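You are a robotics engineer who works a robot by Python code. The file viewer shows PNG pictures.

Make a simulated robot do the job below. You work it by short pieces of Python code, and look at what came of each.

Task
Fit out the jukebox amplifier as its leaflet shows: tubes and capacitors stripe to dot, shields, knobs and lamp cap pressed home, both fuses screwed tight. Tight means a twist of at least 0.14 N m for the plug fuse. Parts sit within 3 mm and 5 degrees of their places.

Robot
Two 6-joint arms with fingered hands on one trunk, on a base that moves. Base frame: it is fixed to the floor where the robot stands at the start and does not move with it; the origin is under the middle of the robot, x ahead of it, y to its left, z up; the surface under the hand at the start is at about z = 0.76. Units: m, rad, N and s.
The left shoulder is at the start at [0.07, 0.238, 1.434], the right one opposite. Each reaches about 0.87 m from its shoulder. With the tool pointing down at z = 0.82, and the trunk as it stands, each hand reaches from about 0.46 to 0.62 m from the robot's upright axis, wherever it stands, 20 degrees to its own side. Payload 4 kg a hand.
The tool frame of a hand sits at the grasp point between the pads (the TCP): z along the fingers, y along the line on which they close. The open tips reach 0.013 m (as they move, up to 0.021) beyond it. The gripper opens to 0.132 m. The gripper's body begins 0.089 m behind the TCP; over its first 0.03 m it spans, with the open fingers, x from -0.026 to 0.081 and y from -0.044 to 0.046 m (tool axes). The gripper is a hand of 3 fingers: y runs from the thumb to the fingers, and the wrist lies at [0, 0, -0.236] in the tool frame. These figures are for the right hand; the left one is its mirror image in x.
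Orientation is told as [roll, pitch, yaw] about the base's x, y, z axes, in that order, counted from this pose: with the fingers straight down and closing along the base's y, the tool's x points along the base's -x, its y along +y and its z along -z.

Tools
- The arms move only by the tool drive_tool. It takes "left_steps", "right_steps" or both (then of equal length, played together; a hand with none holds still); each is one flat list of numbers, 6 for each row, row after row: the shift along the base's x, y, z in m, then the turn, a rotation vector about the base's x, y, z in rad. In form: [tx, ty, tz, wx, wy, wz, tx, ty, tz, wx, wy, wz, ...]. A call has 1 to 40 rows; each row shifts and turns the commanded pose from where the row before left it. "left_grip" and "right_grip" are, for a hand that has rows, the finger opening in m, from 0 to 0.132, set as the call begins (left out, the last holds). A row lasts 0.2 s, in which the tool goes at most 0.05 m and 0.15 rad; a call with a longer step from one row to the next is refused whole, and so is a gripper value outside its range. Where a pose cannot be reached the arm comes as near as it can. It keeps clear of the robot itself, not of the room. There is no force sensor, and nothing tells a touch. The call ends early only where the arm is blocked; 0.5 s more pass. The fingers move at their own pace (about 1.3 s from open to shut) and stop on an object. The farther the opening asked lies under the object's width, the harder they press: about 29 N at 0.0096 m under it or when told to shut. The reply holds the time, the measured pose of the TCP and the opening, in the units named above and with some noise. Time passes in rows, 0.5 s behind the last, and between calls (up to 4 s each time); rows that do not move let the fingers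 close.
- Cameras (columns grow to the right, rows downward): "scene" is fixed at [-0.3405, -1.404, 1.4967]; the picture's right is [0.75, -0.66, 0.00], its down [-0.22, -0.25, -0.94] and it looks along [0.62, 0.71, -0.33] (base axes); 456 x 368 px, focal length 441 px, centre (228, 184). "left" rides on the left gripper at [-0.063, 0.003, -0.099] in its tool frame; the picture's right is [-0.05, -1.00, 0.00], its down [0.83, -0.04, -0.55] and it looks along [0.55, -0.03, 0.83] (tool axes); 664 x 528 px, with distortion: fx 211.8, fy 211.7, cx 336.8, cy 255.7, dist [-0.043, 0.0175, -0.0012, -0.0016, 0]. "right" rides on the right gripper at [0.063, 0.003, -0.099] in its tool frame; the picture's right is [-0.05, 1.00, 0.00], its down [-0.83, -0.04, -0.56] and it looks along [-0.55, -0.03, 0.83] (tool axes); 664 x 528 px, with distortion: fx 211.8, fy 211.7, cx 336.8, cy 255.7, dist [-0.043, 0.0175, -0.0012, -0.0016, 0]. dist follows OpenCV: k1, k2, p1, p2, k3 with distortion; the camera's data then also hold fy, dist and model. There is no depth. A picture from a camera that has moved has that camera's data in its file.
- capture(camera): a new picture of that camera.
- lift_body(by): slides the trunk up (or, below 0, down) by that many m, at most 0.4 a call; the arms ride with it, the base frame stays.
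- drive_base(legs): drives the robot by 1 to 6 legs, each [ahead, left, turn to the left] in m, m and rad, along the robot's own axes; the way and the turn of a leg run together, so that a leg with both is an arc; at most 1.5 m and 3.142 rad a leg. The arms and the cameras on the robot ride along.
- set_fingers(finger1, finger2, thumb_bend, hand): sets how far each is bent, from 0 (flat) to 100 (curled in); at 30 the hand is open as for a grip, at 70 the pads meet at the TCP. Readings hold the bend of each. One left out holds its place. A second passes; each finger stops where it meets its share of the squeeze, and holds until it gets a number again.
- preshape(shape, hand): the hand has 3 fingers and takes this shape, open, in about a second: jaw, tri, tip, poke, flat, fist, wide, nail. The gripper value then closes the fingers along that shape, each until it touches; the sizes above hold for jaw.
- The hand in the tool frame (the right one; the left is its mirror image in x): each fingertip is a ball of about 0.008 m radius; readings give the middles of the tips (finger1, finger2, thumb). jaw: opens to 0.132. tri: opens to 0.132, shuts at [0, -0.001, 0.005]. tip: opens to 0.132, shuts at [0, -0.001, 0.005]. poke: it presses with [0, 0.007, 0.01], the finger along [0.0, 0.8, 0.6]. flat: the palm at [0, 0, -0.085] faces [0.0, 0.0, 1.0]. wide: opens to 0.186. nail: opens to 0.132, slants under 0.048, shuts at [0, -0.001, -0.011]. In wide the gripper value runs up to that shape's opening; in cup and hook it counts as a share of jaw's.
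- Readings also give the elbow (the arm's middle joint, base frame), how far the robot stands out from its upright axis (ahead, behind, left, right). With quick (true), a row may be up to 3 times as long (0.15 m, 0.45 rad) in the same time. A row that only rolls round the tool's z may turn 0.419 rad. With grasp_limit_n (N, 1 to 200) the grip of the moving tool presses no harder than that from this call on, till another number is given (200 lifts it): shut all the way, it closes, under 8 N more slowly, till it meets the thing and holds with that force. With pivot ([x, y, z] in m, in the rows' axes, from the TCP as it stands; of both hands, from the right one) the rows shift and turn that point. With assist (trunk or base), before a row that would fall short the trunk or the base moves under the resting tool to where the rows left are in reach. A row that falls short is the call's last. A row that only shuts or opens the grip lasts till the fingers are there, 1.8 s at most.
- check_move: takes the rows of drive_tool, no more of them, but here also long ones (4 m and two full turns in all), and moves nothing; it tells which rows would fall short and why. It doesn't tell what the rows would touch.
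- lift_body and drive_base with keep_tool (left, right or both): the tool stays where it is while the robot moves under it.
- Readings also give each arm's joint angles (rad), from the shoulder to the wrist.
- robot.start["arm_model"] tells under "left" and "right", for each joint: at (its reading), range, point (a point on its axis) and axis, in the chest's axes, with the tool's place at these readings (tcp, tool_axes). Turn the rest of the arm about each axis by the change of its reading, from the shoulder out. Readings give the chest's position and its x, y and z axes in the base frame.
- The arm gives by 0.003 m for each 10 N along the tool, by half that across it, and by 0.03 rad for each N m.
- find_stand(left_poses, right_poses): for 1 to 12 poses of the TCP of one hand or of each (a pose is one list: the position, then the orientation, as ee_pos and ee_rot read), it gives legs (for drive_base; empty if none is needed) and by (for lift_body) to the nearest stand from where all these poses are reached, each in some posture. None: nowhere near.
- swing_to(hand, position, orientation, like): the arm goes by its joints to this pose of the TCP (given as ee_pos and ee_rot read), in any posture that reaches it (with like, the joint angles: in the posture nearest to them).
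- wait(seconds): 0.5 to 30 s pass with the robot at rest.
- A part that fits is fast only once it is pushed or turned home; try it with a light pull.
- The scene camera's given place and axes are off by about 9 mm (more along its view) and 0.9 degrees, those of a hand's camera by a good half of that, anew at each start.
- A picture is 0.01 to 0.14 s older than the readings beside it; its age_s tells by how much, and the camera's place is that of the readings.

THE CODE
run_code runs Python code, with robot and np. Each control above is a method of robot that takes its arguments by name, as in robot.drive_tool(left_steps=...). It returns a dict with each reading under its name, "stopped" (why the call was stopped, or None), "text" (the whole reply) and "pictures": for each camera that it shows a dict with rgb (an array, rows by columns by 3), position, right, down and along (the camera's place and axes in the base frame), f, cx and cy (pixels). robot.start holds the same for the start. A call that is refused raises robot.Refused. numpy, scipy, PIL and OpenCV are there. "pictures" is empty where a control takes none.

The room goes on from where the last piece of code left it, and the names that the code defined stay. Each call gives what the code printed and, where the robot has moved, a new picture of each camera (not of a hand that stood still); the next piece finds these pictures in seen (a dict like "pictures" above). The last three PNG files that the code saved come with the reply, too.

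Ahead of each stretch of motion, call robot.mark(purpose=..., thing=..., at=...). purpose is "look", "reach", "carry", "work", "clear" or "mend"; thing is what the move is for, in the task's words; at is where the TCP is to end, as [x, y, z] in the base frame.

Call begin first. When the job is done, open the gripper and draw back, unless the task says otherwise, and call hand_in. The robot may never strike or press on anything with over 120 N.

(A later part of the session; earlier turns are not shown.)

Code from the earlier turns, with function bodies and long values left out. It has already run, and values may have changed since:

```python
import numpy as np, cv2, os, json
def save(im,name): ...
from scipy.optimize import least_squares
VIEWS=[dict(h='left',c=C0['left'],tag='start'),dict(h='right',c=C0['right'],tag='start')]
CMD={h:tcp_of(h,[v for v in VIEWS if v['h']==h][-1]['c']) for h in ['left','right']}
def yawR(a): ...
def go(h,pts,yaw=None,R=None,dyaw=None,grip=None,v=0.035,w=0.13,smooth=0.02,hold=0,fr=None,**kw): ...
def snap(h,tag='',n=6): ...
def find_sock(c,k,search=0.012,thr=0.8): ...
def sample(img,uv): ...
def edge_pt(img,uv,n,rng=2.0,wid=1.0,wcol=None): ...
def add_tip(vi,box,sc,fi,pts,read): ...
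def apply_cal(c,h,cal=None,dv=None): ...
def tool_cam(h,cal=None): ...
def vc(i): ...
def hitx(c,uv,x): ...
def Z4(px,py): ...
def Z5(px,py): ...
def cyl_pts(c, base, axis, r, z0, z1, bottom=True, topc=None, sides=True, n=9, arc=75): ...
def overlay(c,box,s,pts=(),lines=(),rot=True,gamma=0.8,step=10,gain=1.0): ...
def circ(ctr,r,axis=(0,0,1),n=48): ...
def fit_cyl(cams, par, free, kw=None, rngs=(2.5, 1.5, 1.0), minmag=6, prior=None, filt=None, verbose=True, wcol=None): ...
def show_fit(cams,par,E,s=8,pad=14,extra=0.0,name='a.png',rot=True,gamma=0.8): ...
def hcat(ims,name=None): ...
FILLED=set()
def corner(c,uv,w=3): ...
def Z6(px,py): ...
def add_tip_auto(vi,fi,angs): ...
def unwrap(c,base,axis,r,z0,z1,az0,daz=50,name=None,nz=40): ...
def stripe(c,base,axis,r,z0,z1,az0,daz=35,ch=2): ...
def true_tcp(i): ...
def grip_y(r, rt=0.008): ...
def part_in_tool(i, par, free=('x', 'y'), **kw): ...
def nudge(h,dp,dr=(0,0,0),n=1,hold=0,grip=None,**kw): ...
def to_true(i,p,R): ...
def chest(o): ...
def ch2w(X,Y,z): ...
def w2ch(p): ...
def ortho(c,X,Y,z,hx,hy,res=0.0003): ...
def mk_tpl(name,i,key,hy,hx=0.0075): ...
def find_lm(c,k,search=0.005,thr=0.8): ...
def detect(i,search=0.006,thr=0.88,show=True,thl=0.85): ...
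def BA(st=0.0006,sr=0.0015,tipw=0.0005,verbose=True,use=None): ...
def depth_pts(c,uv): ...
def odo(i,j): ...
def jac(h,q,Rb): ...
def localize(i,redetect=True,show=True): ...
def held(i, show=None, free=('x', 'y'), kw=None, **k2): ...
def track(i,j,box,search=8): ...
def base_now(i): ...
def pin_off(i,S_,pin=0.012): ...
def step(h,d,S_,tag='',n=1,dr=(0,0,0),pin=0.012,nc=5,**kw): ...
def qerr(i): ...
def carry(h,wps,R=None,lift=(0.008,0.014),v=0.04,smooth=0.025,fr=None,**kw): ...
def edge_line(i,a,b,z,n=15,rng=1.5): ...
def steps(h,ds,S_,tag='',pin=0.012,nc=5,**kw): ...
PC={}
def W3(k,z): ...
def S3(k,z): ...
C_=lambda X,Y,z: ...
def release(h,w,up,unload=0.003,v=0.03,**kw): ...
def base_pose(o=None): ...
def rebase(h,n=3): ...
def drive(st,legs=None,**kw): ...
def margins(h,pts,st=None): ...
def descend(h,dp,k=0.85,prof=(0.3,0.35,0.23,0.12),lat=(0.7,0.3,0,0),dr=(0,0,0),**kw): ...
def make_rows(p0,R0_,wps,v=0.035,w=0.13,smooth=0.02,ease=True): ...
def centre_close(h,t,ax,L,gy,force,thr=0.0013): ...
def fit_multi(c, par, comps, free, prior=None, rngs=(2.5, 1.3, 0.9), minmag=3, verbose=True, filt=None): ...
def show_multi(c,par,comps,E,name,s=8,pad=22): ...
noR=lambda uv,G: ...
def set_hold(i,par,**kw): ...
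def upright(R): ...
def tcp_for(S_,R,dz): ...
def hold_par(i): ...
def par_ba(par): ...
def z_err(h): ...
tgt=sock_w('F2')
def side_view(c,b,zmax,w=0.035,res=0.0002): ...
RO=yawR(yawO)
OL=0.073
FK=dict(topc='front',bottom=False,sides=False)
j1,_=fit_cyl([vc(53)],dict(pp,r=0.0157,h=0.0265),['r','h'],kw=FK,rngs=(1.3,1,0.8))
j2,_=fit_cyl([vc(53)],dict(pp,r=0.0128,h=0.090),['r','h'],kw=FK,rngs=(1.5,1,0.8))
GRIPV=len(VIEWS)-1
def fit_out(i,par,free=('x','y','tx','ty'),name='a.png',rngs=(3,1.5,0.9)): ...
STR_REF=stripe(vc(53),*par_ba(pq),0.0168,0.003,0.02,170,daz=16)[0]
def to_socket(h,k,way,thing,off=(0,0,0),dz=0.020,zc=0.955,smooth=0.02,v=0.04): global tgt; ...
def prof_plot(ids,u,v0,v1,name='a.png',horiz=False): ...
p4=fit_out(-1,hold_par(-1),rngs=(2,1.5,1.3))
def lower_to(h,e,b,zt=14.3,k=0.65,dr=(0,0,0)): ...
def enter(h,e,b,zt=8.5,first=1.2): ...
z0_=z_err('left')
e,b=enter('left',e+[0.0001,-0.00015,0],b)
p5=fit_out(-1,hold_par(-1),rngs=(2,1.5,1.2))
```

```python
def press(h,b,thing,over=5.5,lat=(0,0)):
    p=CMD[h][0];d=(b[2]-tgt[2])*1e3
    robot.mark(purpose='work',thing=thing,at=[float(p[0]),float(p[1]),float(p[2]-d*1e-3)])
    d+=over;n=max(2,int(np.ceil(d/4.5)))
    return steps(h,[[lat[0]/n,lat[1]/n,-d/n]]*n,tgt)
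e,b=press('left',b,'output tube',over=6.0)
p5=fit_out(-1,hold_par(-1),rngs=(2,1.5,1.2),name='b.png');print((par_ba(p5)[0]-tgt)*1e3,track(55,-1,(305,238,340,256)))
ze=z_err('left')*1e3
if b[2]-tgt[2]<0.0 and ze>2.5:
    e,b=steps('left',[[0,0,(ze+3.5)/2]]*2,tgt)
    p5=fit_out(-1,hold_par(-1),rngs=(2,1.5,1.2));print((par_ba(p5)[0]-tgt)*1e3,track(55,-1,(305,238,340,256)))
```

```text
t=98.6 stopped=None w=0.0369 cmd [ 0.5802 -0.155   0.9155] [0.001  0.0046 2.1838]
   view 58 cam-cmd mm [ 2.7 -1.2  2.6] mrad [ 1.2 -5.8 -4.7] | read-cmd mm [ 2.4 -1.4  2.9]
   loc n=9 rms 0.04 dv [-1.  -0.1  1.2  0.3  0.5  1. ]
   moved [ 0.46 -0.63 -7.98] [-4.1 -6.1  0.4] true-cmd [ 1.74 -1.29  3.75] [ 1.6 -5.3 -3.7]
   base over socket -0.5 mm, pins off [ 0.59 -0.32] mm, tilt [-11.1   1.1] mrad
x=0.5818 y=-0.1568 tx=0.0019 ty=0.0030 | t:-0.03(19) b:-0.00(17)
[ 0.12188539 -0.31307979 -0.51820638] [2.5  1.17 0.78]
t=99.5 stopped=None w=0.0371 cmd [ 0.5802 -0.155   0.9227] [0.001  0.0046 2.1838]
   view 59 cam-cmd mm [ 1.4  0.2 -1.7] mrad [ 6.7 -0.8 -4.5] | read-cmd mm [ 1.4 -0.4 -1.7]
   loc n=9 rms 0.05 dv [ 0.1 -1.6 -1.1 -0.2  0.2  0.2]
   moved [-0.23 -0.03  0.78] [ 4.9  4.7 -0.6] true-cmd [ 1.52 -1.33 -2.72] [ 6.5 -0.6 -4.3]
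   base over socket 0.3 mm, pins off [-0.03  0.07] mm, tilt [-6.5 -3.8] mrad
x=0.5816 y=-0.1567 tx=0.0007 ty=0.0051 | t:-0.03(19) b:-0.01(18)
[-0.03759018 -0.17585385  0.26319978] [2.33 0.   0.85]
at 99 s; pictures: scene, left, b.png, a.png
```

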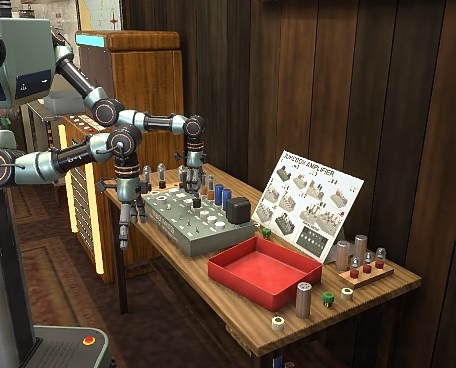

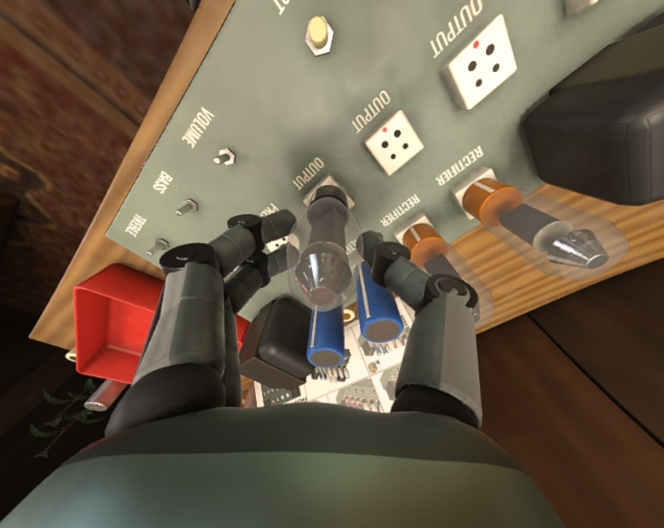

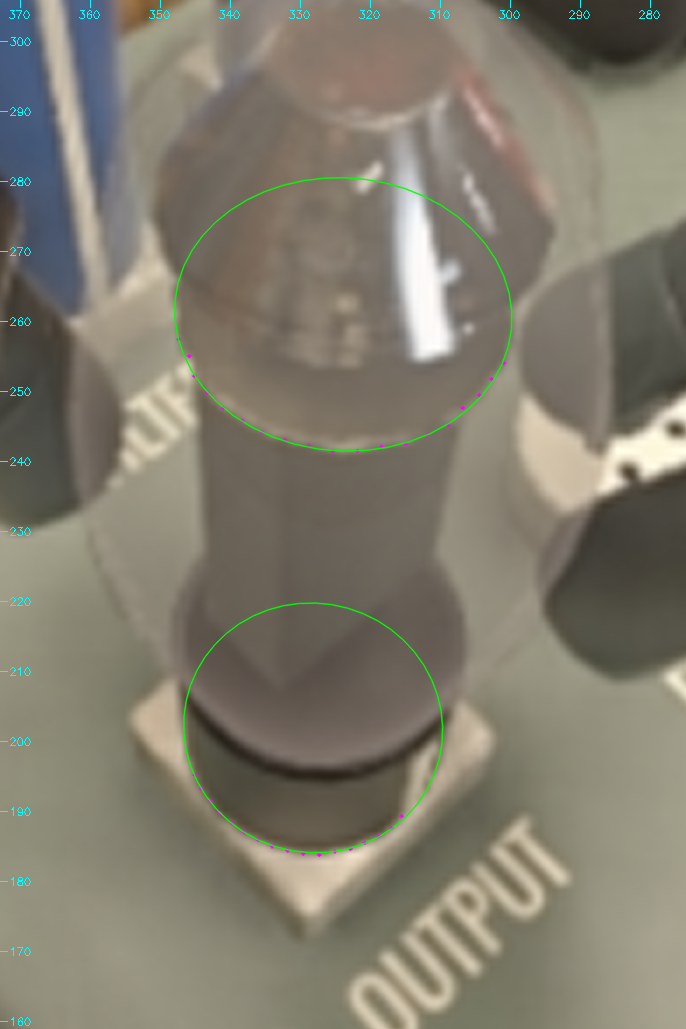

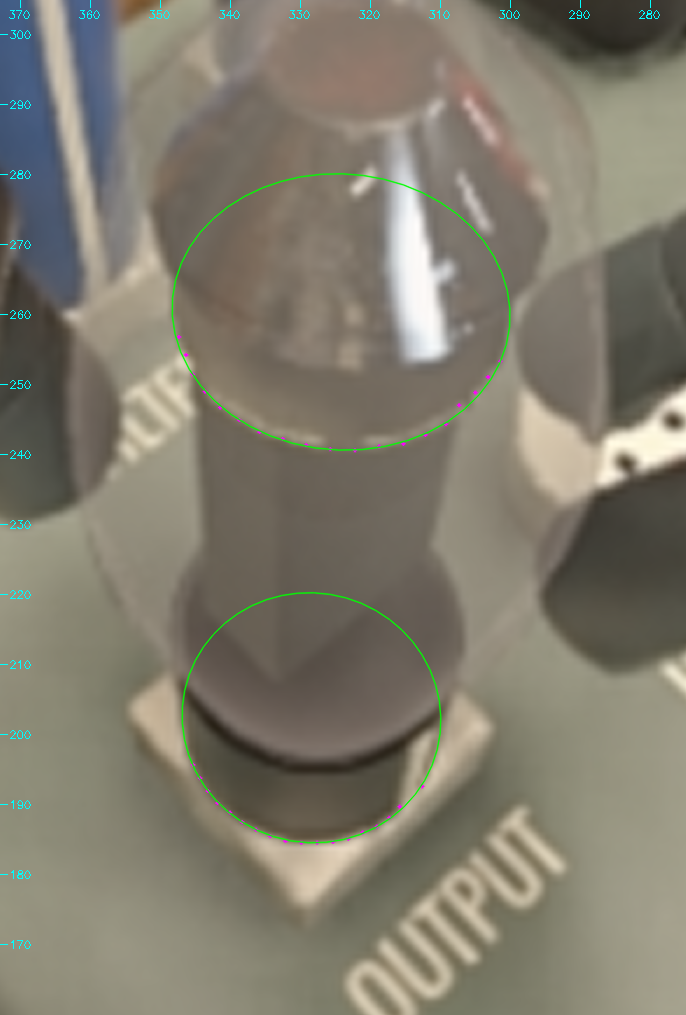

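```python
FILLED.add('O4')
def next_out(k,way,unload):
    p=CMD['left'][0]
    robot.mark(purpose='clear',thing='output tube',at=[float(p[0]),float(p[1]),0.99])
    nudge('left',[0,0,unload],grip=0.058,hold=2)
    g=np.array(W3(k,0.7807+OL))-RO@[0,0.001,0]
    robot.mark(purpose='reach',thing='output tube',at=[float(x) for x in g])
    g=g-np.array([0.8,-1.0,-0.8])*1e-3
    w=[[p[0],p[1],0.995]]+list(way)+[g+[0,0,0.085],g+[0,0,0.045]]
    go('left',w,R=RO,v=0.045,smooth=0.015)
    snap('left','hover '+k);localize(-1)
    pp,E,t=part_in_tool(-1,PC[k],minmag=4,rngs=(5,2,1),kw=dict(arc=60,sides=False));p3=fit_out(-1,pp,free=('x','y'))
    dp,dr=to_true(-1,np.array([p3['x'],p3['y'],0.7807+OL])-RO@[0,0.001,0],RO);print(dp*1e3,dr*1e3,PC[k]['x'],PC[k]['y'])
    return dp
def grab_out(k,dp):
    global GRIPV,STR_REF
    descend('left',dp,k=0.6)
    snap('left','pre '+k);localize(-1)
    pp,E,t=part_in_tool(-1,PC[k],minmag=4,rngs=(4,2,1),kw=dict(arc=60,sides=False));pq=fit_out(-1,pp,free=('x','y'),name=None)
    p,R=true_tcp(-1);t=R.T@(par_ba(pq)[0]-p);print((t*1e3).round(1))
    STR_REF=stripe(vc(-1),*par_ba(pq),0.0168,0.003,0.02,170,daz=16)[0];print('stripe standing',STR_REF)
    assert np.linalg.norm(t[:2])<0.005
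    o=centre_close('left',t,R.T@[0,0,1.],0.068,0.001,18)
    snap('left','grip '+k);localize(-1);GRIPV=len(VIEWS)-1;print(o['left_fingertips'])
    pp,E,t=part_in_tool(-1,PC[k],minmag=4,rngs=(4,2,1),kw=dict(arc=60,sides=False));p3=fit_out(-1,pp,name='b.png');set_hold(-1,p3)
dp=next_out('o3l',[C_(-10,40,0.99),C_(-37,330,0.945)],-0.001)
```

```text
t=100.5 stopped=None w=0.0568 cmd [ 0.5802 -0.155   0.9217] [0.001  0.0046 2.1838]
t=104.5 stopped=None w=0.0580 cmd [0.6219 0.272  0.8995] [0.     0.     2.1838]
   view 60 cam-cmd mm [ 2.9 -2.9 -1.2] mrad [-1.1 -2.3 -3.8] | read-cmd mm [ 3.4 -1.2 -0.8]
   loc n=3 rms 0.09 dv [-0.5  0.9 -0.3 -0.2  0.1 -0.7]
x=0.6213 y=0.2697 | t:0.02(18) b:-0.08(17)
[ -2.32242571   0.316423   -44.36018005] [1.28970744 2.19391229 4.48495452] 0.6219280117786272 0.27041583587339596
at 105 s; pictures: scene, left, a.png
```

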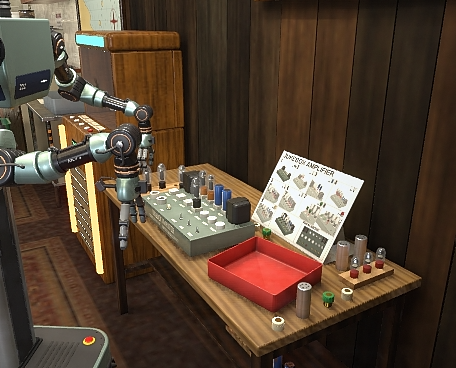

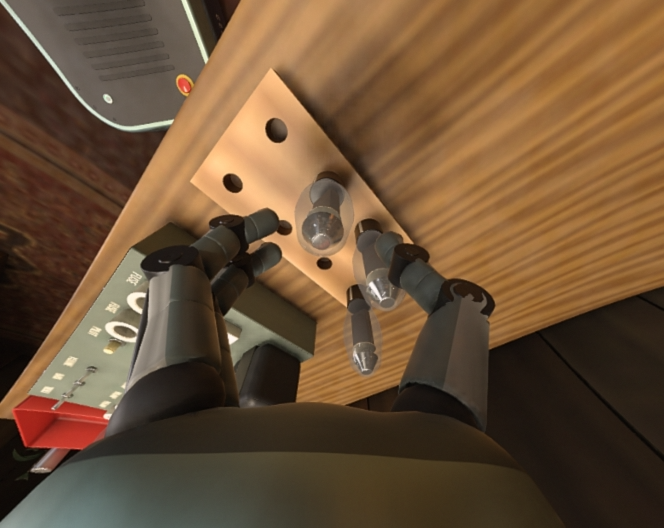

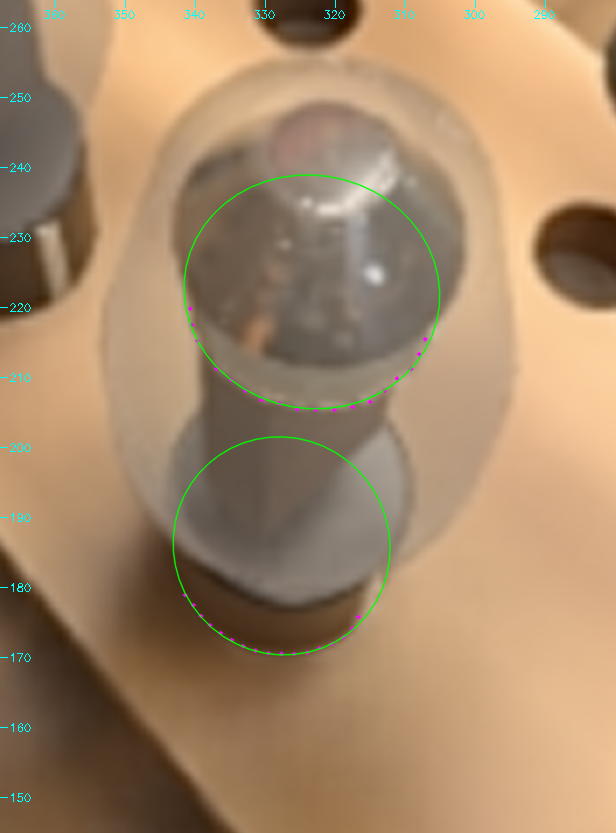

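```python
grab_out('o3l',dp)
```

```text
t=105.9 stopped=None w=0.0580 cmd [0.6206 0.2722 0.8551] [0.     0.     2.1838]
   view 61 cam-cmd mm [ 0.2 -2.  -0. ] mrad [-1.7 -1.3 -4.7] | read-cmd mm [ 0.9 -1.  -1.3]
   loc n=2 rms 0.05 dv [-0.1  0.3 -0.7  0.5 -0.3 -0. ]
x=0.6212 y=0.2700 | t:0.09(19) b:-0.16(18)
[ 0.6 -0.1 73.7]
stripe standing 171.12379890798692
   off at grip height [ 0.8 -1.1]
t=106.3 stopped=None w=0.0580 cmd [0.6217 0.2722 0.8551] [0.     0.     2.1838]
t=108.2 stopped=None w=0.0357 cmd [0.6217 0.2722 0.8551] [0.     0.     2.1838]
   view 62 cam-cmd mm [ 2.5 -1.2  0. ] mrad [-0.7 -0.2 -4.6] | read-cmd mm [ 1.8 -0.9  0.6]
   loc n=3 rms 0.11 dv [-1.7  0.3 -0.1  0.1  0.  -0.3]
[[-0.0123, 0.0274, 0.0049], [0.0121, 0.0263, 0.0048], [0.0003, -0.0254, 0.0042]]
x=0.6221 y=0.2702 tx=0.0104 ty=0.0061 | t:0.04(11) b:-0.00(15)
   hold [ 0.66  0.98 74.33] [  1.5 -11.8]
at 108 s; pictures: scene, left, b.png
```

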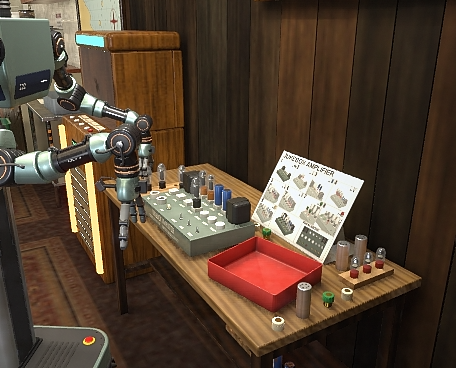

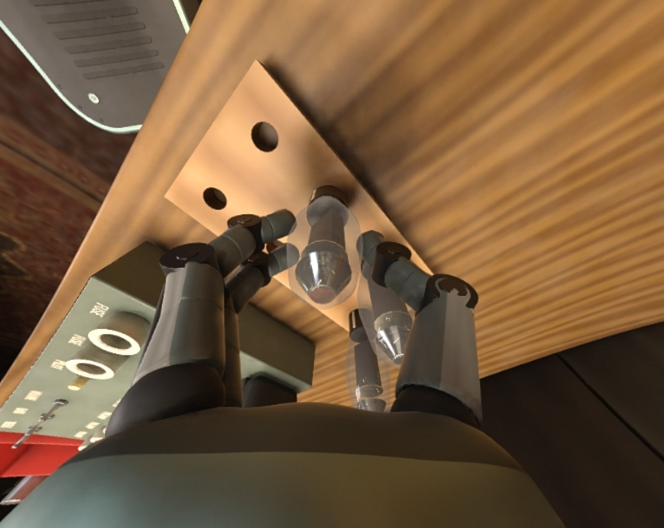

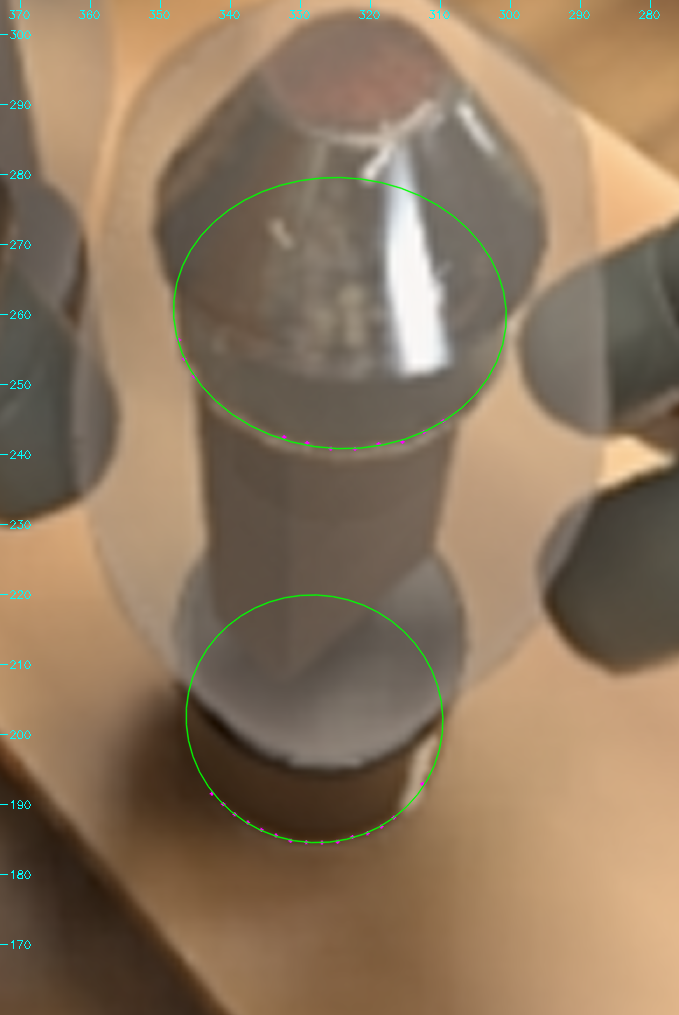

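```python
import inspect
def fit_multi(c,par,comps,free,prior=None,rngs=(2.5,1.3,0.9),minmag=3,verbose=True,filt=None):
    par=dict(par)
    def geo(pp):
        a=np.array([pp.get('tx',0),pp.get('ty',0),1.]);return np.array([pp['x'],pp['y'],pp['z0']]),a/np.linalg.norm(a)
    for rng in rngs:
        E=[];b,a=geo(par)
        for cp in comps:
            r_,z0,z1,k,sg=cp[:5];wc=cp[5] if len(cp)>5 else None
            uv,nn,G=cyl_pts(c,b,a,r_,z0,z1,**k)
            es=[edge_pt(c['rgb'],u,n_,rng,0.7,wc) for u,n_ in zip(uv,nn)]
            ok=np.array([e[2] and e[1]>minmag for e in es])
            if filt: ok&=filt(uv,G)
            E.append((np.array([e[0] for e in es]),nn,ok,G))
        def f(x,parts=False):
            pp=dict(par);pp.update(zip(free,x));b,a=geo(pp);res=[]
            for cp,(ep,nn,ok,G) in zip(comps,E):
                uv,_,_=cyl_pts(c,b,a,*cp[:3],**cp[3]);res.append(((ep-uv)*nn).sum(1)[ok]/cp[4])
            if parts: return res
            for k,(m,s_) in (prior or {}).items(): res.append([(pp[k]-m)/s_])
            return np.concatenate(res)
        if free:
            o=least_squares(f,[par.get(k,0) for k in free],loss='cauchy',x_scale=0.001);par.update(zip(free,o.x))
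    rs=f([par[k] for k in free],True)
    if verbose:
        print(' '.join('%s=%.4f'%(k,par[k]) for k in free),'|',' '.join('%s:%.2f(%d)'%(g,np.median(r_[e[3][e[2]]==g])*cp[4],(e[3][e[2]]==g).sum()) for r_,e,cp in zip(rs,E,comps) for g in np.unique(e[3][e[2]])))
    return par,E
_sm=show_multi
def show_multi(c,par,comps,E,name,s=8,pad=22): return _sm(c,par,[cp[:5] for cp in comps],E,name,s,pad)
OUTC=[(j2['r'],0,j2['h'],FK,0.2,(-.58,-.58,-.58)),(0.0164,0,0.02,dict(arc=60,sides=False),0.2,(.58,.58,.58))]
p3=fit_out(GRIPV,hold_par(GRIPV),name=None);set_hold(GRIPV,p3)
def hover_out(k,way,zc=0.955):
    to_socket('left',k,way,'output tube',off=(1.2,-0.8,-0.9),zc=zc)
    p4=fit_out(-1,hold_par(-1),rngs=(2.5,1.5,1.1));set_hold(-1,p4);e,b=pin_off(-1,tgt)
    st=stripe(vc(-1),*base_now(-1),0.0168,0.003,0.02,170,daz=16)[0];print('stripe',st,'ref',STR_REF)
    assert abs(st-STR_REF)<3 and np.linalg.norm(e[:2])<0.005
    return lower_to('left',e,b)
e,b=hover_out('O3',[C_(-30,300,0.957),C_(-10,150,0.957)],zc=0.952)
```

```text
x=0.6221 y=0.2701 tx=0.0029 ty=0.0135 | t:-0.01(12) b:-0.00(14)
   hold [ 0.69  1.03 74.33] [-8.8 -9.9]
t=112.5 stopped=None w=0.0351 cmd [ 0.5927 -0.0864  0.9422] [-0.0102 -0.0094  2.1838]
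   view 63 cam-cmd mm [ 2.1 -0.6 -1. ] mrad [-1.8  4.1 -4.7] | read-cmd mm [ 0.7 -0.2 -1.4]
   loc n=10 rms 0.07 dv [-0.7  0.2  0.7  0.8  0.7  0.5]
[[-0.0123, 0.0264, 0.0058], [0.0129, 0.025, 0.005], [0.0003, -0.0254, 0.0042]]
x=0.5940 y=-0.0869 tx=-0.0010 ty=0.0024 | t:-0.00(12) b:0.01(18)
   hold [ 0.79  0.54 74.33] [-13.7  -6.2]
   base over socket 20.6 mm, pins off [0.29 0.46] mm, tilt [-1.   2.4] mrad
stripe 171.0621078526821 ref 171.12379890798692
t=113.3 stopped=None w=0.0351 cmd [ 0.5925 -0.0867  0.9359] [-0.0102 -0.0094  2.1838]
   view 64 cam-cmd mm [-1.   0.5  0.8] mrad [-2.9  3.5 -5.9] | read-cmd mm [ 1.4 -0.8  0.4]
   loc n=9 rms 0.08 dv [ 1.4 -0.7 -0.6  0.9 -0.2  1.4]
   moved [-1.23  0.03 -5.83] [-0.9 -1.4 -0.3] true-cmd [ 0.35 -0.15  0.16] [-2.   3.3 -4.5]
   base over socket 14.8 mm, pins off [-0.81  0.41] mm, tilt [-2.4  3.3] mrad
at 113 s; pictures: scene, left, a.png
```

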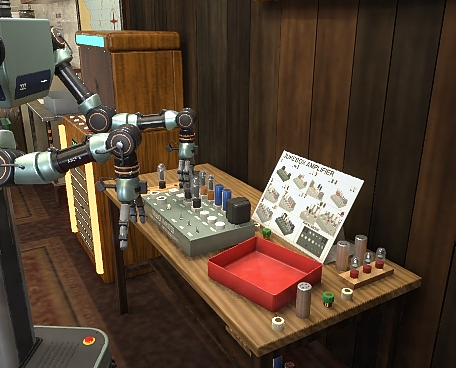

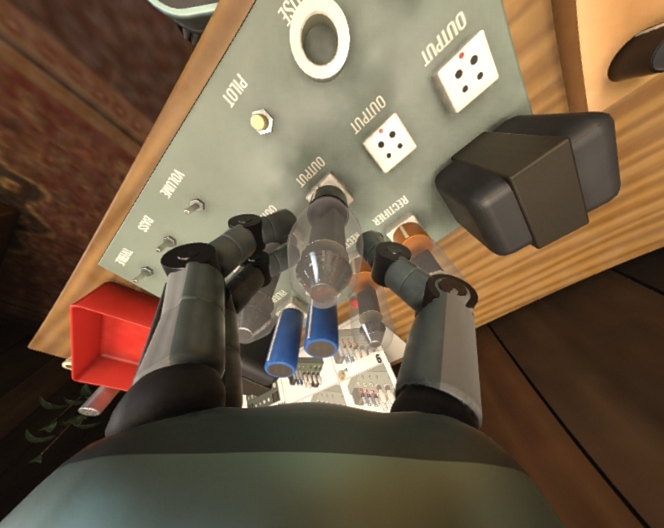

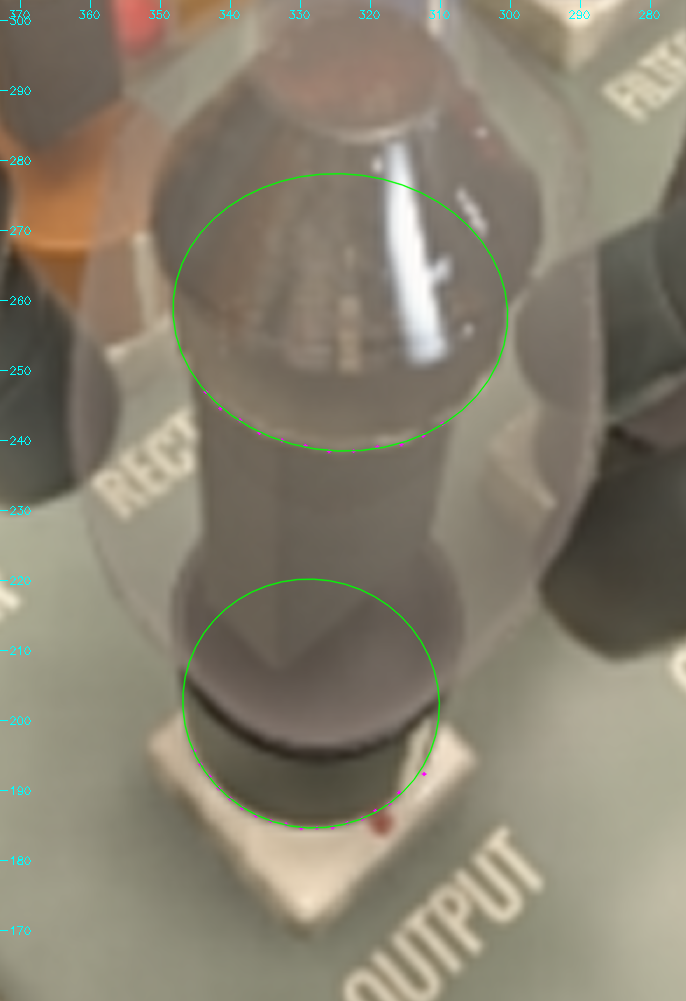

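```python
def finish_out(e,b,first=1.0):
    z0_=z_err('left');iv=len(VIEWS)-1
    e,b=enter('left',e,b,first=first)
    p5=fit_out(-1,hold_par(-1),rngs=(2,1.5,1.2),name=None);load=(z_err('left')-z0_)*1e3;tr=track(iv,-1,(305,236,340,256))
    print((par_ba(p5)[0]-tgt)*1e3,'load',load,tr)
    assert load<2.2 and tr[1]<1.5 and b[2]-tgt[2]<0.0108
    e,b=press('left',b,'output tube',over=5.5)
    p5=fit_out(-1,hold_par(-1),rngs=(2,1.5,1.2));print((par_ba(p5)[0]-tgt)*1e3,track(iv,-1,(305,236,340,256)))
    return e,b
e,b=finish_out(e,b)
```

```text
t=114.3 stopped=None w=0.0351 cmd [ 0.5933 -0.0871  0.9296] [-0.0102 -0.0094  2.1838]
   view 65 cam-cmd mm [ 0.8 -0.1 -0.6] mrad [-1.4  4.8 -4.3] | read-cmd mm [ 0.6  1.5 -1.5]
   loc n=9 rms 0.07 dv [-0.  -0.2 -0.3  0.7  0.1 -0.2]
   moved [ 1.14 -0.51 -7.26] [1.3 1.6 0.1] true-cmd [ 0.71 -0.27 -0.82] [-0.7  5.  -4.4]
   base over socket 7.5 mm, pins off [0.18 0.01] mm, tilt [-0.8  2. ] mrad
x=0.5938 y=-0.0874 tx=0.0005 ty=0.0022 | t:-0.03(12) b:0.01(18)
[0.07374476 0.0044355  7.51291987] load -0.9871526864916325 [0.   0.   0.98]
t=115.1 stopped=None w=0.0351 cmd [ 0.5933 -0.0871  0.9166] [-0.0102 -0.0094  2.1838]
   view 66 cam-cmd mm [ 0.4 -1.1  5.6] mrad [-3.7  0.9 -3.7] | read-cmd mm [ 1.1 -0.   5.1]
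   loc n=9 rms 0.07 dv [ 0.3  0.6 -1.4  1.4  0.  -0.3]
   moved [-0.07 -0.19 -7.97] [-1.6 -4.   0.4] true-cmd [ 0.64 -0.46  4.22] [-2.3  1.  -4. ]
   base over socket -0.5 mm, pins off [ 0.46 -0.31] mm, tilt [-4.8  3.6] mrad
x=0.5938 y=-0.0877 tx=0.0007 ty=0.0028 | t:0.02(11) b:-0.01(18)
[ 0.13530807 -0.26767304 -0.45234837] [0.33 0.33 0.89]
at 115 s; pictures: scene, left, a.png
```

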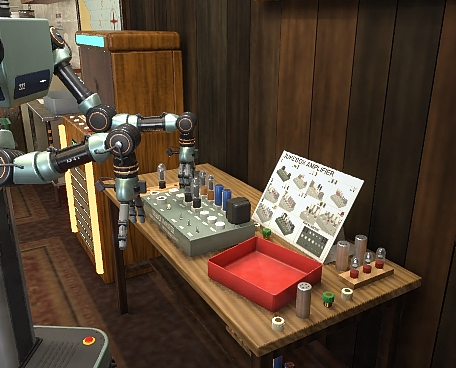

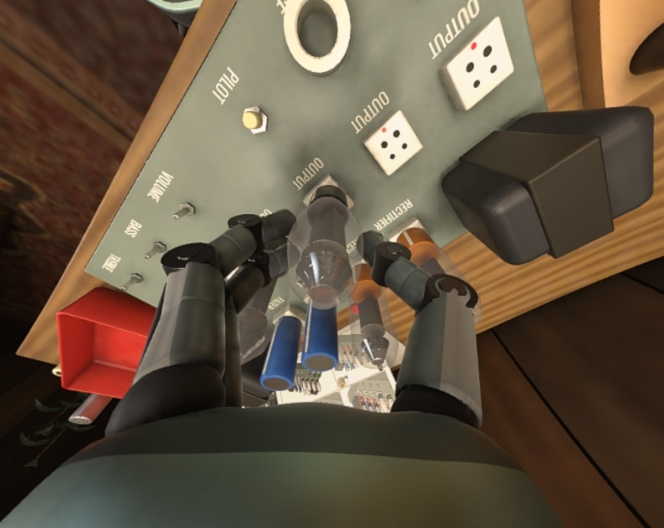

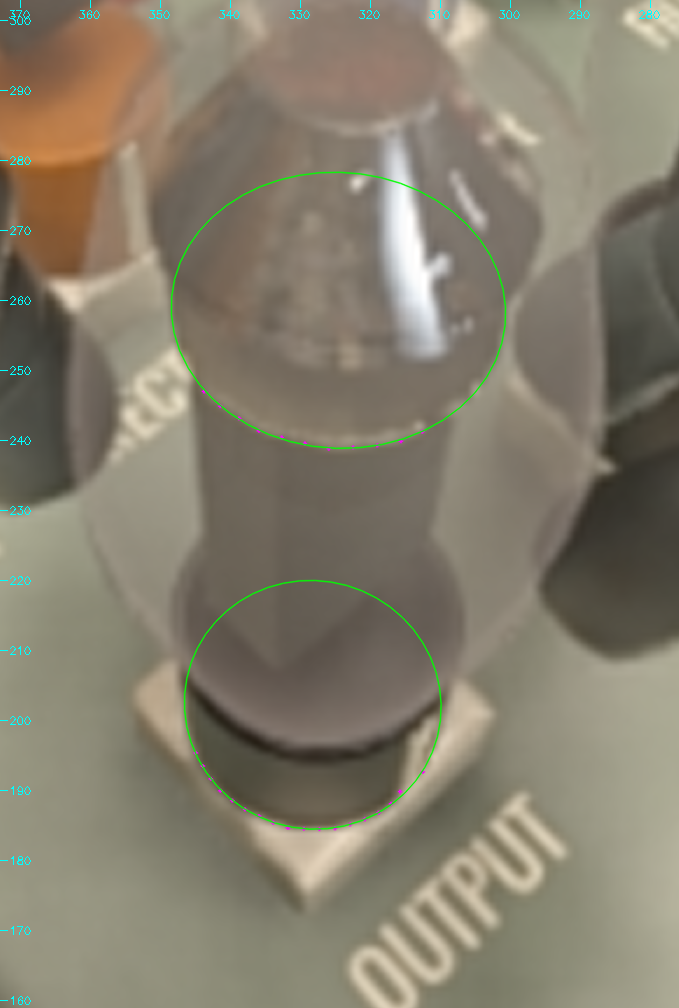

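```python
FILLED.add('O3')
dp=next_out('o2l',[C_(-5,110,0.99),C_(25,330,0.945)],0.004)
assert np.linalg.norm(dp[:2])<0.006
grab_out('o2l',dp)
```

```text
t=116.2 stopped=None w=0.0562 cmd [ 0.5933 -0.0871  0.9206] [-0.0102 -0.0094  2.1838]
t=119.2 stopped=None w=0.0575 cmd [0.6908 0.2596 0.8995] [0.     0.     2.1838]
   view 67 cam-cmd mm [ 1.7 -0.5 -1.5] mrad [-1.1  1.1 -2.4] | read-cmd mm [ 1.6 -0.7 -0.8]
   loc n=5 rms 0.08 dv [-1.3  0.8  0.  -0.5  0.  -1.8]
x=0.6906 y=0.2588 | t:0.36(11) b:-0.21(16)
[  0.17213597  -0.54119101 -44.34305645] [ 1.65024912 -1.13339624  4.1635688 ] 0.6908227469025622 0.2579808196126592
t=120.9 stopped=None w=0.0575 cmd [0.6909 0.2592 0.8552] [0.     0.     2.1838]
   view 68 cam-cmd mm [ 1.7 -0.9 -1.8] mrad [-0.7  0.9 -4.1] | read-cmd mm [ 0.1 -0.6  0.7]
   loc n=3 rms 0.10 dv [-2.3  0.3  0.3 -0.5  0.6 -0.4]
x=0.6900 y=0.2576 | t:0.39(12) b:-0.10(15)
[ 0.7  0.8 73. ]
stripe standing 170.3829707100427
   off at grip height [ 0.7 -0.1]
t=122.6 stopped=None w=0.0369 cmd [0.6909 0.2592 0.8552] [0.     0.     2.1838]
   view 69 cam-cmd mm [ 1.4 -1.3 -1.5] mrad [-1.   1.1 -3.9] | read-cmd mm [-0.2 -1.   0.9]
   loc n=3 rms 0.11 dv [-2.3  0.4  0.2 -0.3  0.6 -0.3]
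[[-0.0118, 0.0265, 0.0041], [0.0121, 0.0258, 0.0049], [0.0008, -0.0274, 0.0035]]
x=0.6900 y=0.2576 tx=0.0079 ty=0.0008 | t:-0.01(12) b:0.01(14)
   hold [ 0.59  0.31 73.19] [ 3.9 -4.8]
at 123 s; pictures: scene, left, a.png, b.png
```

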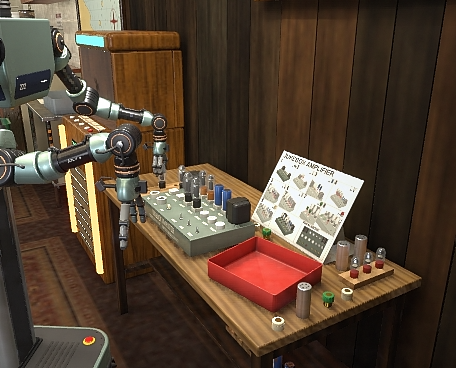

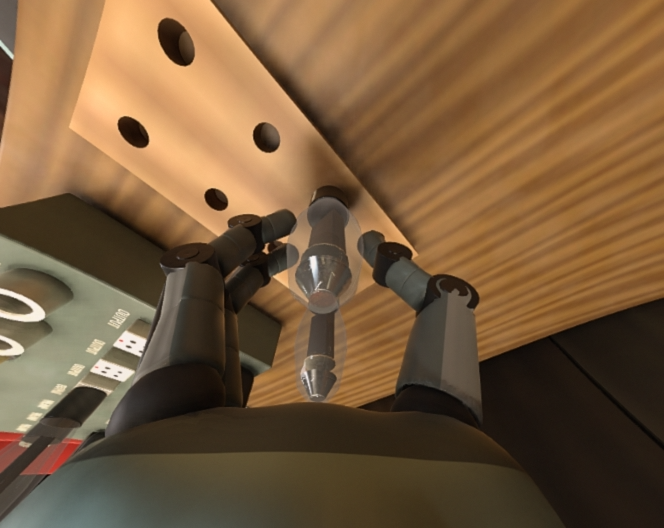

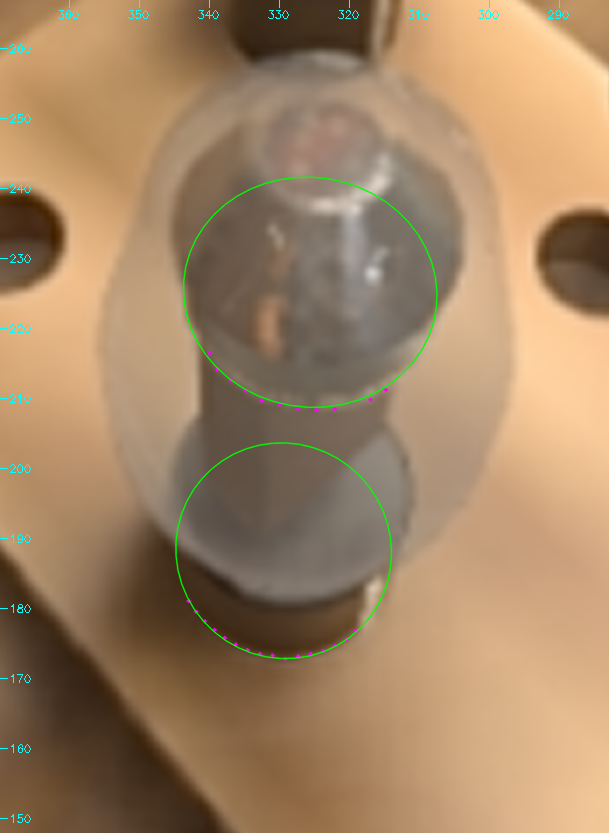

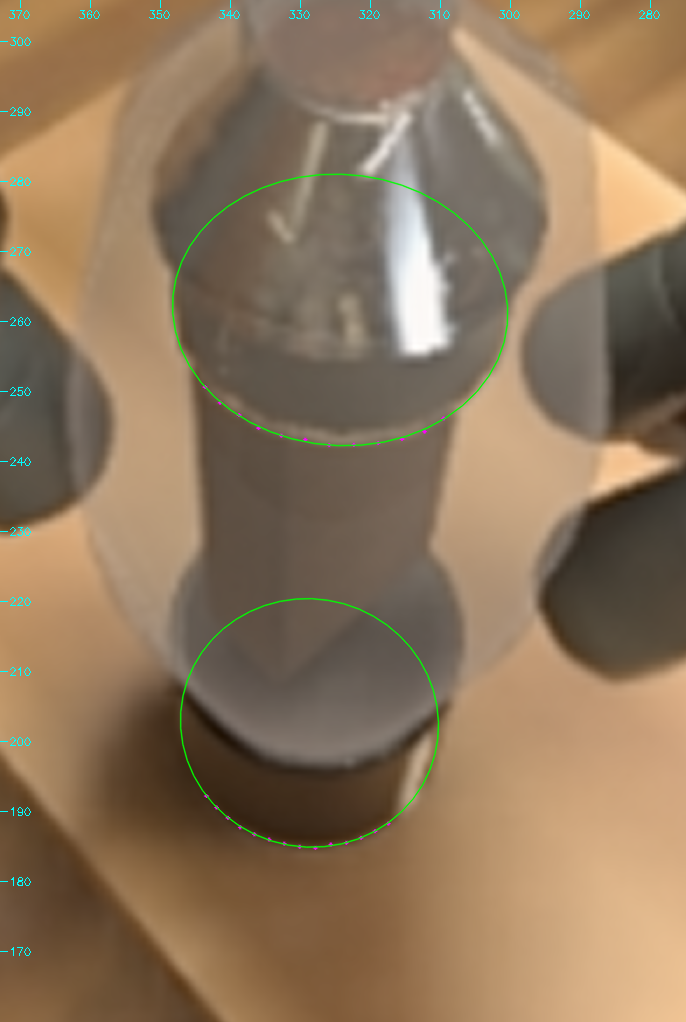

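```python
e,b=hover_out('O2',[C_(-10,300,0.955),C_(-12,190,0.955)],zc=0.953)
```

```text
t=125.7 stopped=None w=0.0364 cmd [ 0.604  -0.0168  0.941 ] [-0.0069  0.0039  2.1838]
   view 70 cam-cmd mm [ 0.  -1.5  2.3] mrad [ 1.9 -0.8 -5.2] | read-cmd mm [ 0.8 -0.8  1.6]
   loc n=7 rms 0.09 dv [ 0.3 -0.  -0.2  0.4 -0.2  0.9]
[[-0.0118, 0.0265, 0.0041], [0.0121, 0.0258, 0.0049], [0.0008, -0.0274, 0.0035]]
x=0.6052 y=-0.0177 tx=-0.0058 ty=-0.0181 | t:0.01(10) b:-0.01(18)
   hold [-0.21 -0.41 73.19] [14.2  6. ]
   base over socket 23.0 mm, pins off [-0.47  0.81] mm, tilt [ -5.8 -18.1] mrad
stripe 172.32248006460847 ref 170.3829707100427
t=126.5 stopped=None w=0.0364 cmd [ 0.6043 -0.0173  0.9323] [-0.0069  0.0039  2.1838]
   view 71 cam-cmd mm [ 1.2 -1.8  0.7] mrad [ 1.7 -0.9 -4.2] | read-cmd mm [ 0.7 -2.4  0.6]
   loc n=7 rms 0.10 dv [-1.  -0.5  0.1  0.2  0.3  0. ]
   moved [  0.22  -1.26 -10.18] [-0.4  0.4  0.1] true-cmd [ 0.23 -2.26  0.71] [ 1.9 -0.6 -4.2]
   base over socket 12.9 mm, pins off [-0.29 -0.48] mm, tilt [ -5.4 -17.8] mrad
at 127 s; pictures: scene, left, a.png
```

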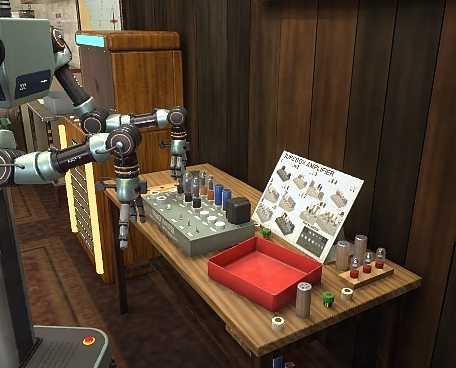

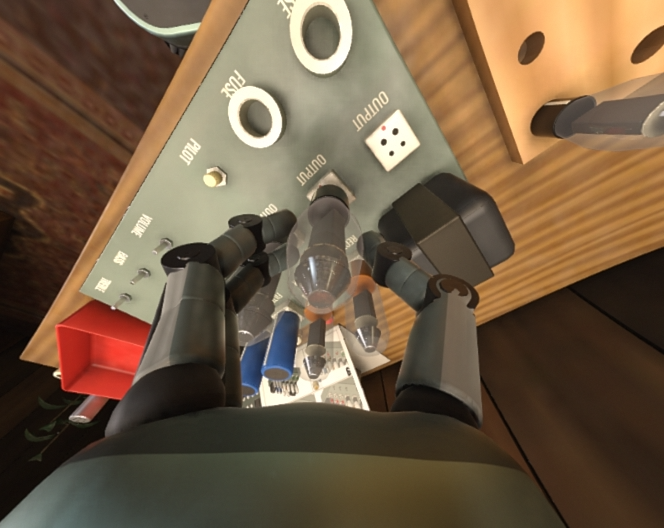

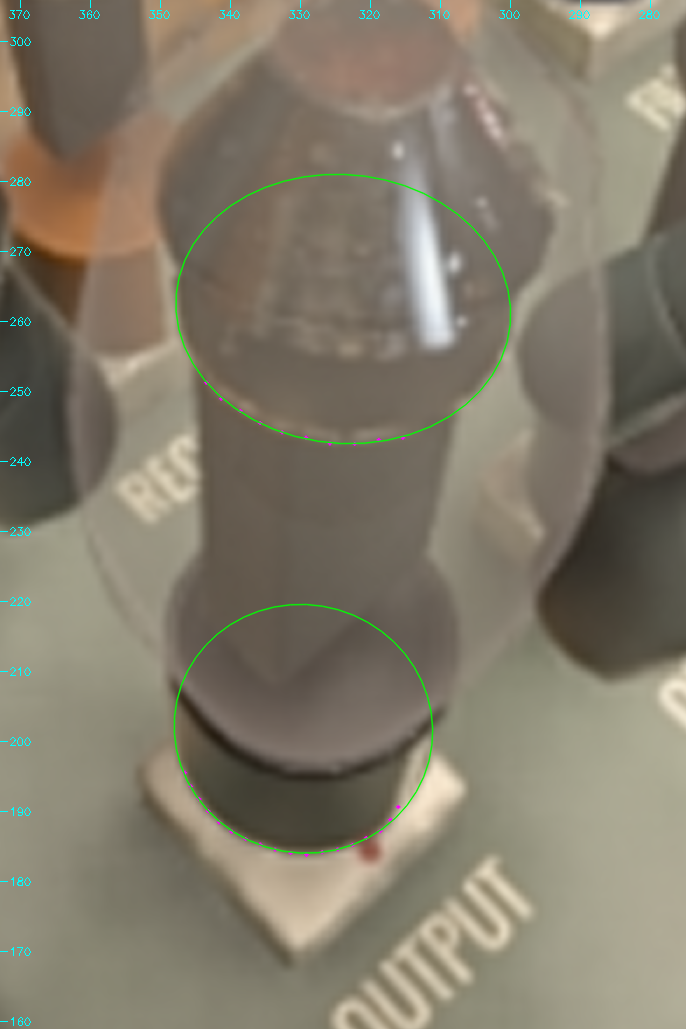

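```python
def finish_out(e,b,first=1.0):
    z0_=z_err('left');iv=len(VIEWS)-1
    e,b=enter('left',e,b,first=first)
    p5=fit_out(-1,hold_par(-1),rngs=(2,1.5,1.2),name=None);load=(z_err('left')-z0_)*1e3;tr=track(iv,-1,(305,236,340,256))
    print((par_ba(p5)[0]-tgt)*1e3,'load',load,tr)
    assert load<2.2 and tr[1]<1.5 and b[2]-tgt[2]<0.0108
    lat=-(par_ba(p5)[0]-tgt)[:2]*1e3-np.array([p5['tx'],p5['ty']])*70
    e,b=press('left',b,'output tube',over=5.5,lat=lat*0.8)
    p5=fit_out(-1,hold_par(-1),rngs=(2,1.5,1.2));print((par_ba(p5)[0]-tgt)*1e3,track(iv,-1,(305,236,340,256)))
    return e,b
e,b=finish_out(e,b,first=1.5)
```

```text
t=127.9 stopped=None w=0.0363 cmd [ 0.6046 -0.0168  0.9279] [-0.0069  0.0039  2.1838]
   view 72 cam-cmd mm [ 0.5 -1.   1.3] mrad [ 1.2  0.7 -5.1] | read-cmd mm [ 2.2 -2.9 -0.1]
   loc n=6 rms 0.06 dv [ 0.5 -1.  -1.5 -0.3 -0.3  0.8]
   moved [ 1.02  0.67 -5.26] [-1.   1.1 -0.2] true-cmd [ 0.97 -2.04 -0.19] [ 0.9  0.4 -4.3]
   base over socket 7.6 mm, pins off [0.64 0.11] mm, tilt [ -4.3 -16.8] mrad
x=0.6059 y=-0.0187 tx=-0.0000 ty=-0.0123 | t:0.00(11) b:-0.01(19)
[ 0.15660871 -0.4225405   7.59759415] load -0.9009871557039695 [ 0.   -0.17  0.87]
t=128.9 stopped=None w=0.0367 cmd [ 0.6045 -0.0158  0.9148] [-0.0069  0.0039  2.1838]
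   view 73 cam-cmd mm [ 1.  -2.   4.5] mrad [-5.  -3.4 -4. ] | read-cmd mm [ 1.8 -2.7  4.5]
   loc n=7 rms 0.10 dv [-0.   0.  -0.3  1.  -0.2 -0.6]
   moved [-0.16  1.13 -8.64] [-5.  -4.  -0.2] true-cmd [ 0.94 -1.94  4.26] [-4.  -3.5 -4.5]
   base over socket -1.0 mm, pins off [0.82 0.82] mm, tilt [ -8.3 -11.8] mrad
x=0.6060 y=-0.0187 tx=0.0016 ty=0.0009 | t:0.03(12) b:-0.01(17)
[ 0.19805124 -0.46253426 -1.04273687] [0.   0.33 0.75]
at 129 s; pictures: scene, left, a.png
```

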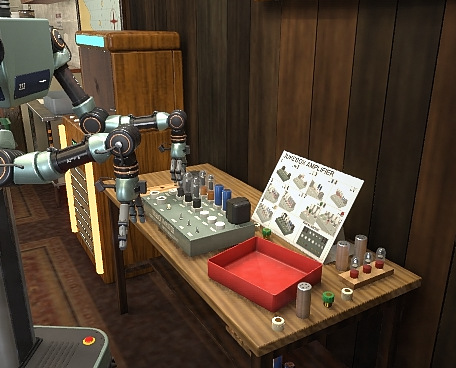

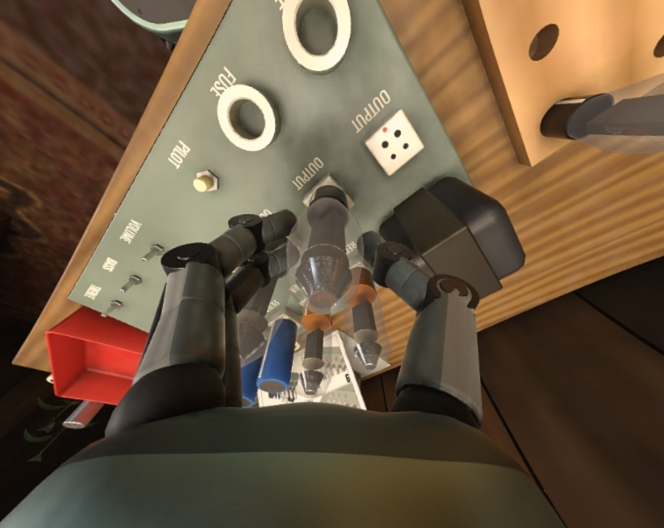

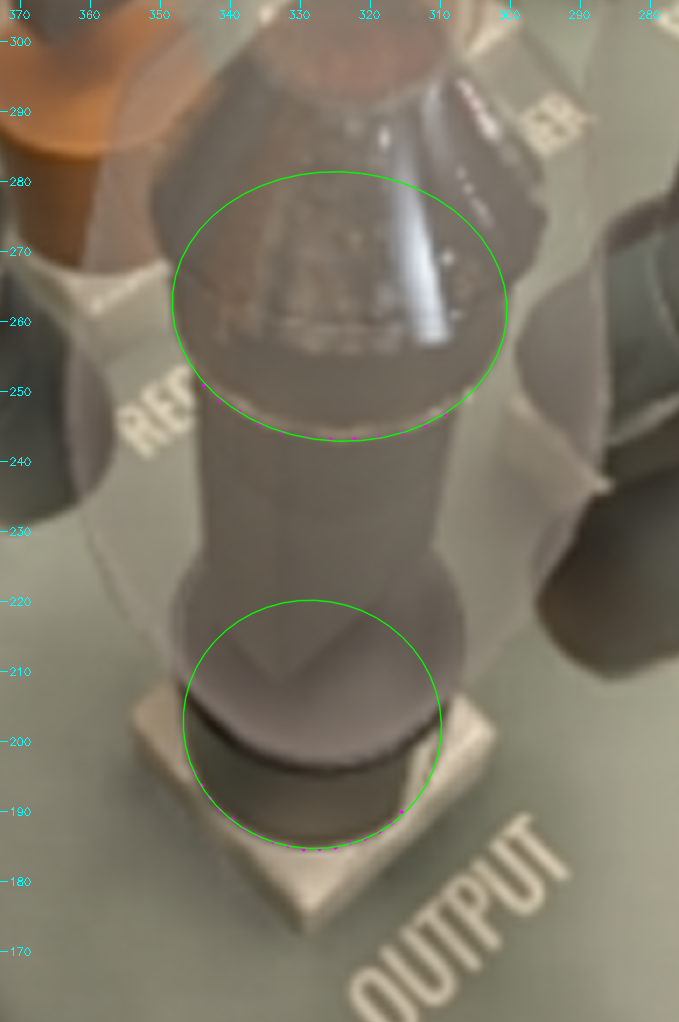

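```python
FILLED.add('O2')
dp=next_out('o_br',[C_(10,170,0.99)],0.004)
assert np.linalg.norm(dp[:2])<0.006
grab_out('o_br',dp)
```

```text
t=129.9 stopped=None w=0.0561 cmd [ 0.6045 -0.0158  0.9188] [-0.0069  0.0039  2.1838]
t=132.6 stopped=None w=0.0584 cmd [0.7474 0.176  0.8995] [0.     0.     2.1838]
   view 74 cam-cmd mm [ 2.8 -2.7 -1. ] mrad [-3.2 -3.6 -3.8] | read-cmd mm [ 3.7 -1.1 -2.6]
   loc n=1 rms 0.01 dv [-0.5  1.  -0.5  0.4 -0.2 -0.6]
x=0.7471 y=0.1749 | t:0.15(12) b:-0.10(17)
[ -1.81981106   1.19599376 -44.29860938] [2.85153511 3.70464953 4.37958905] 0.7473813661873802 0.17441802096591452
t=134.3 stopped=None w=0.0584 cmd [0.7463 0.1767 0.8552] [0.     0.     2.1838]
   view 75 cam-cmd mm [ 1.5 -2.1  1.4] mrad [-3.9  0.5 -3.9] | read-cmd mm [ 2.5 -1.   1. ]
   loc n=1 rms 0.01 dv [-0.4  0.9 -1.   0.4 -0.3 -0.6]
x=0.7471 y=0.1748 | t:0.11(13) b:-0.09(16)
[ 0.2  0.5 74.9]
stripe standing 170.23490346039645
   off at grip height [ 0.4 -0.4]
t=135.9 stopped=None w=0.0374 cmd [0.7463 0.1767 0.8552] [0.     0.     2.1838]
   view 76 cam-cmd mm [ 1.4 -1.6  0.8] mrad [-3.8  1.7 -3.2] | read-cmd mm [ 2.4 -0.6  0.5]
   loc n=1 rms 0.01 dv [-0.5  1.  -0.9  0.3 -0.3 -0.6]
[[-0.012, 0.0269, 0.0042], [0.0115, 0.0254, 0.0048], [0.0007, -0.0271, 0.003]]
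x=0.7482 y=0.1747 tx=-0.0029 ty=0.0139 | t:-0.01(13) b:0.00(16)
   hold [ 1.5  -0.24 74.43] [-11.   -2.5]
at 136 s; pictures: scene, left, a.png, b.png
```

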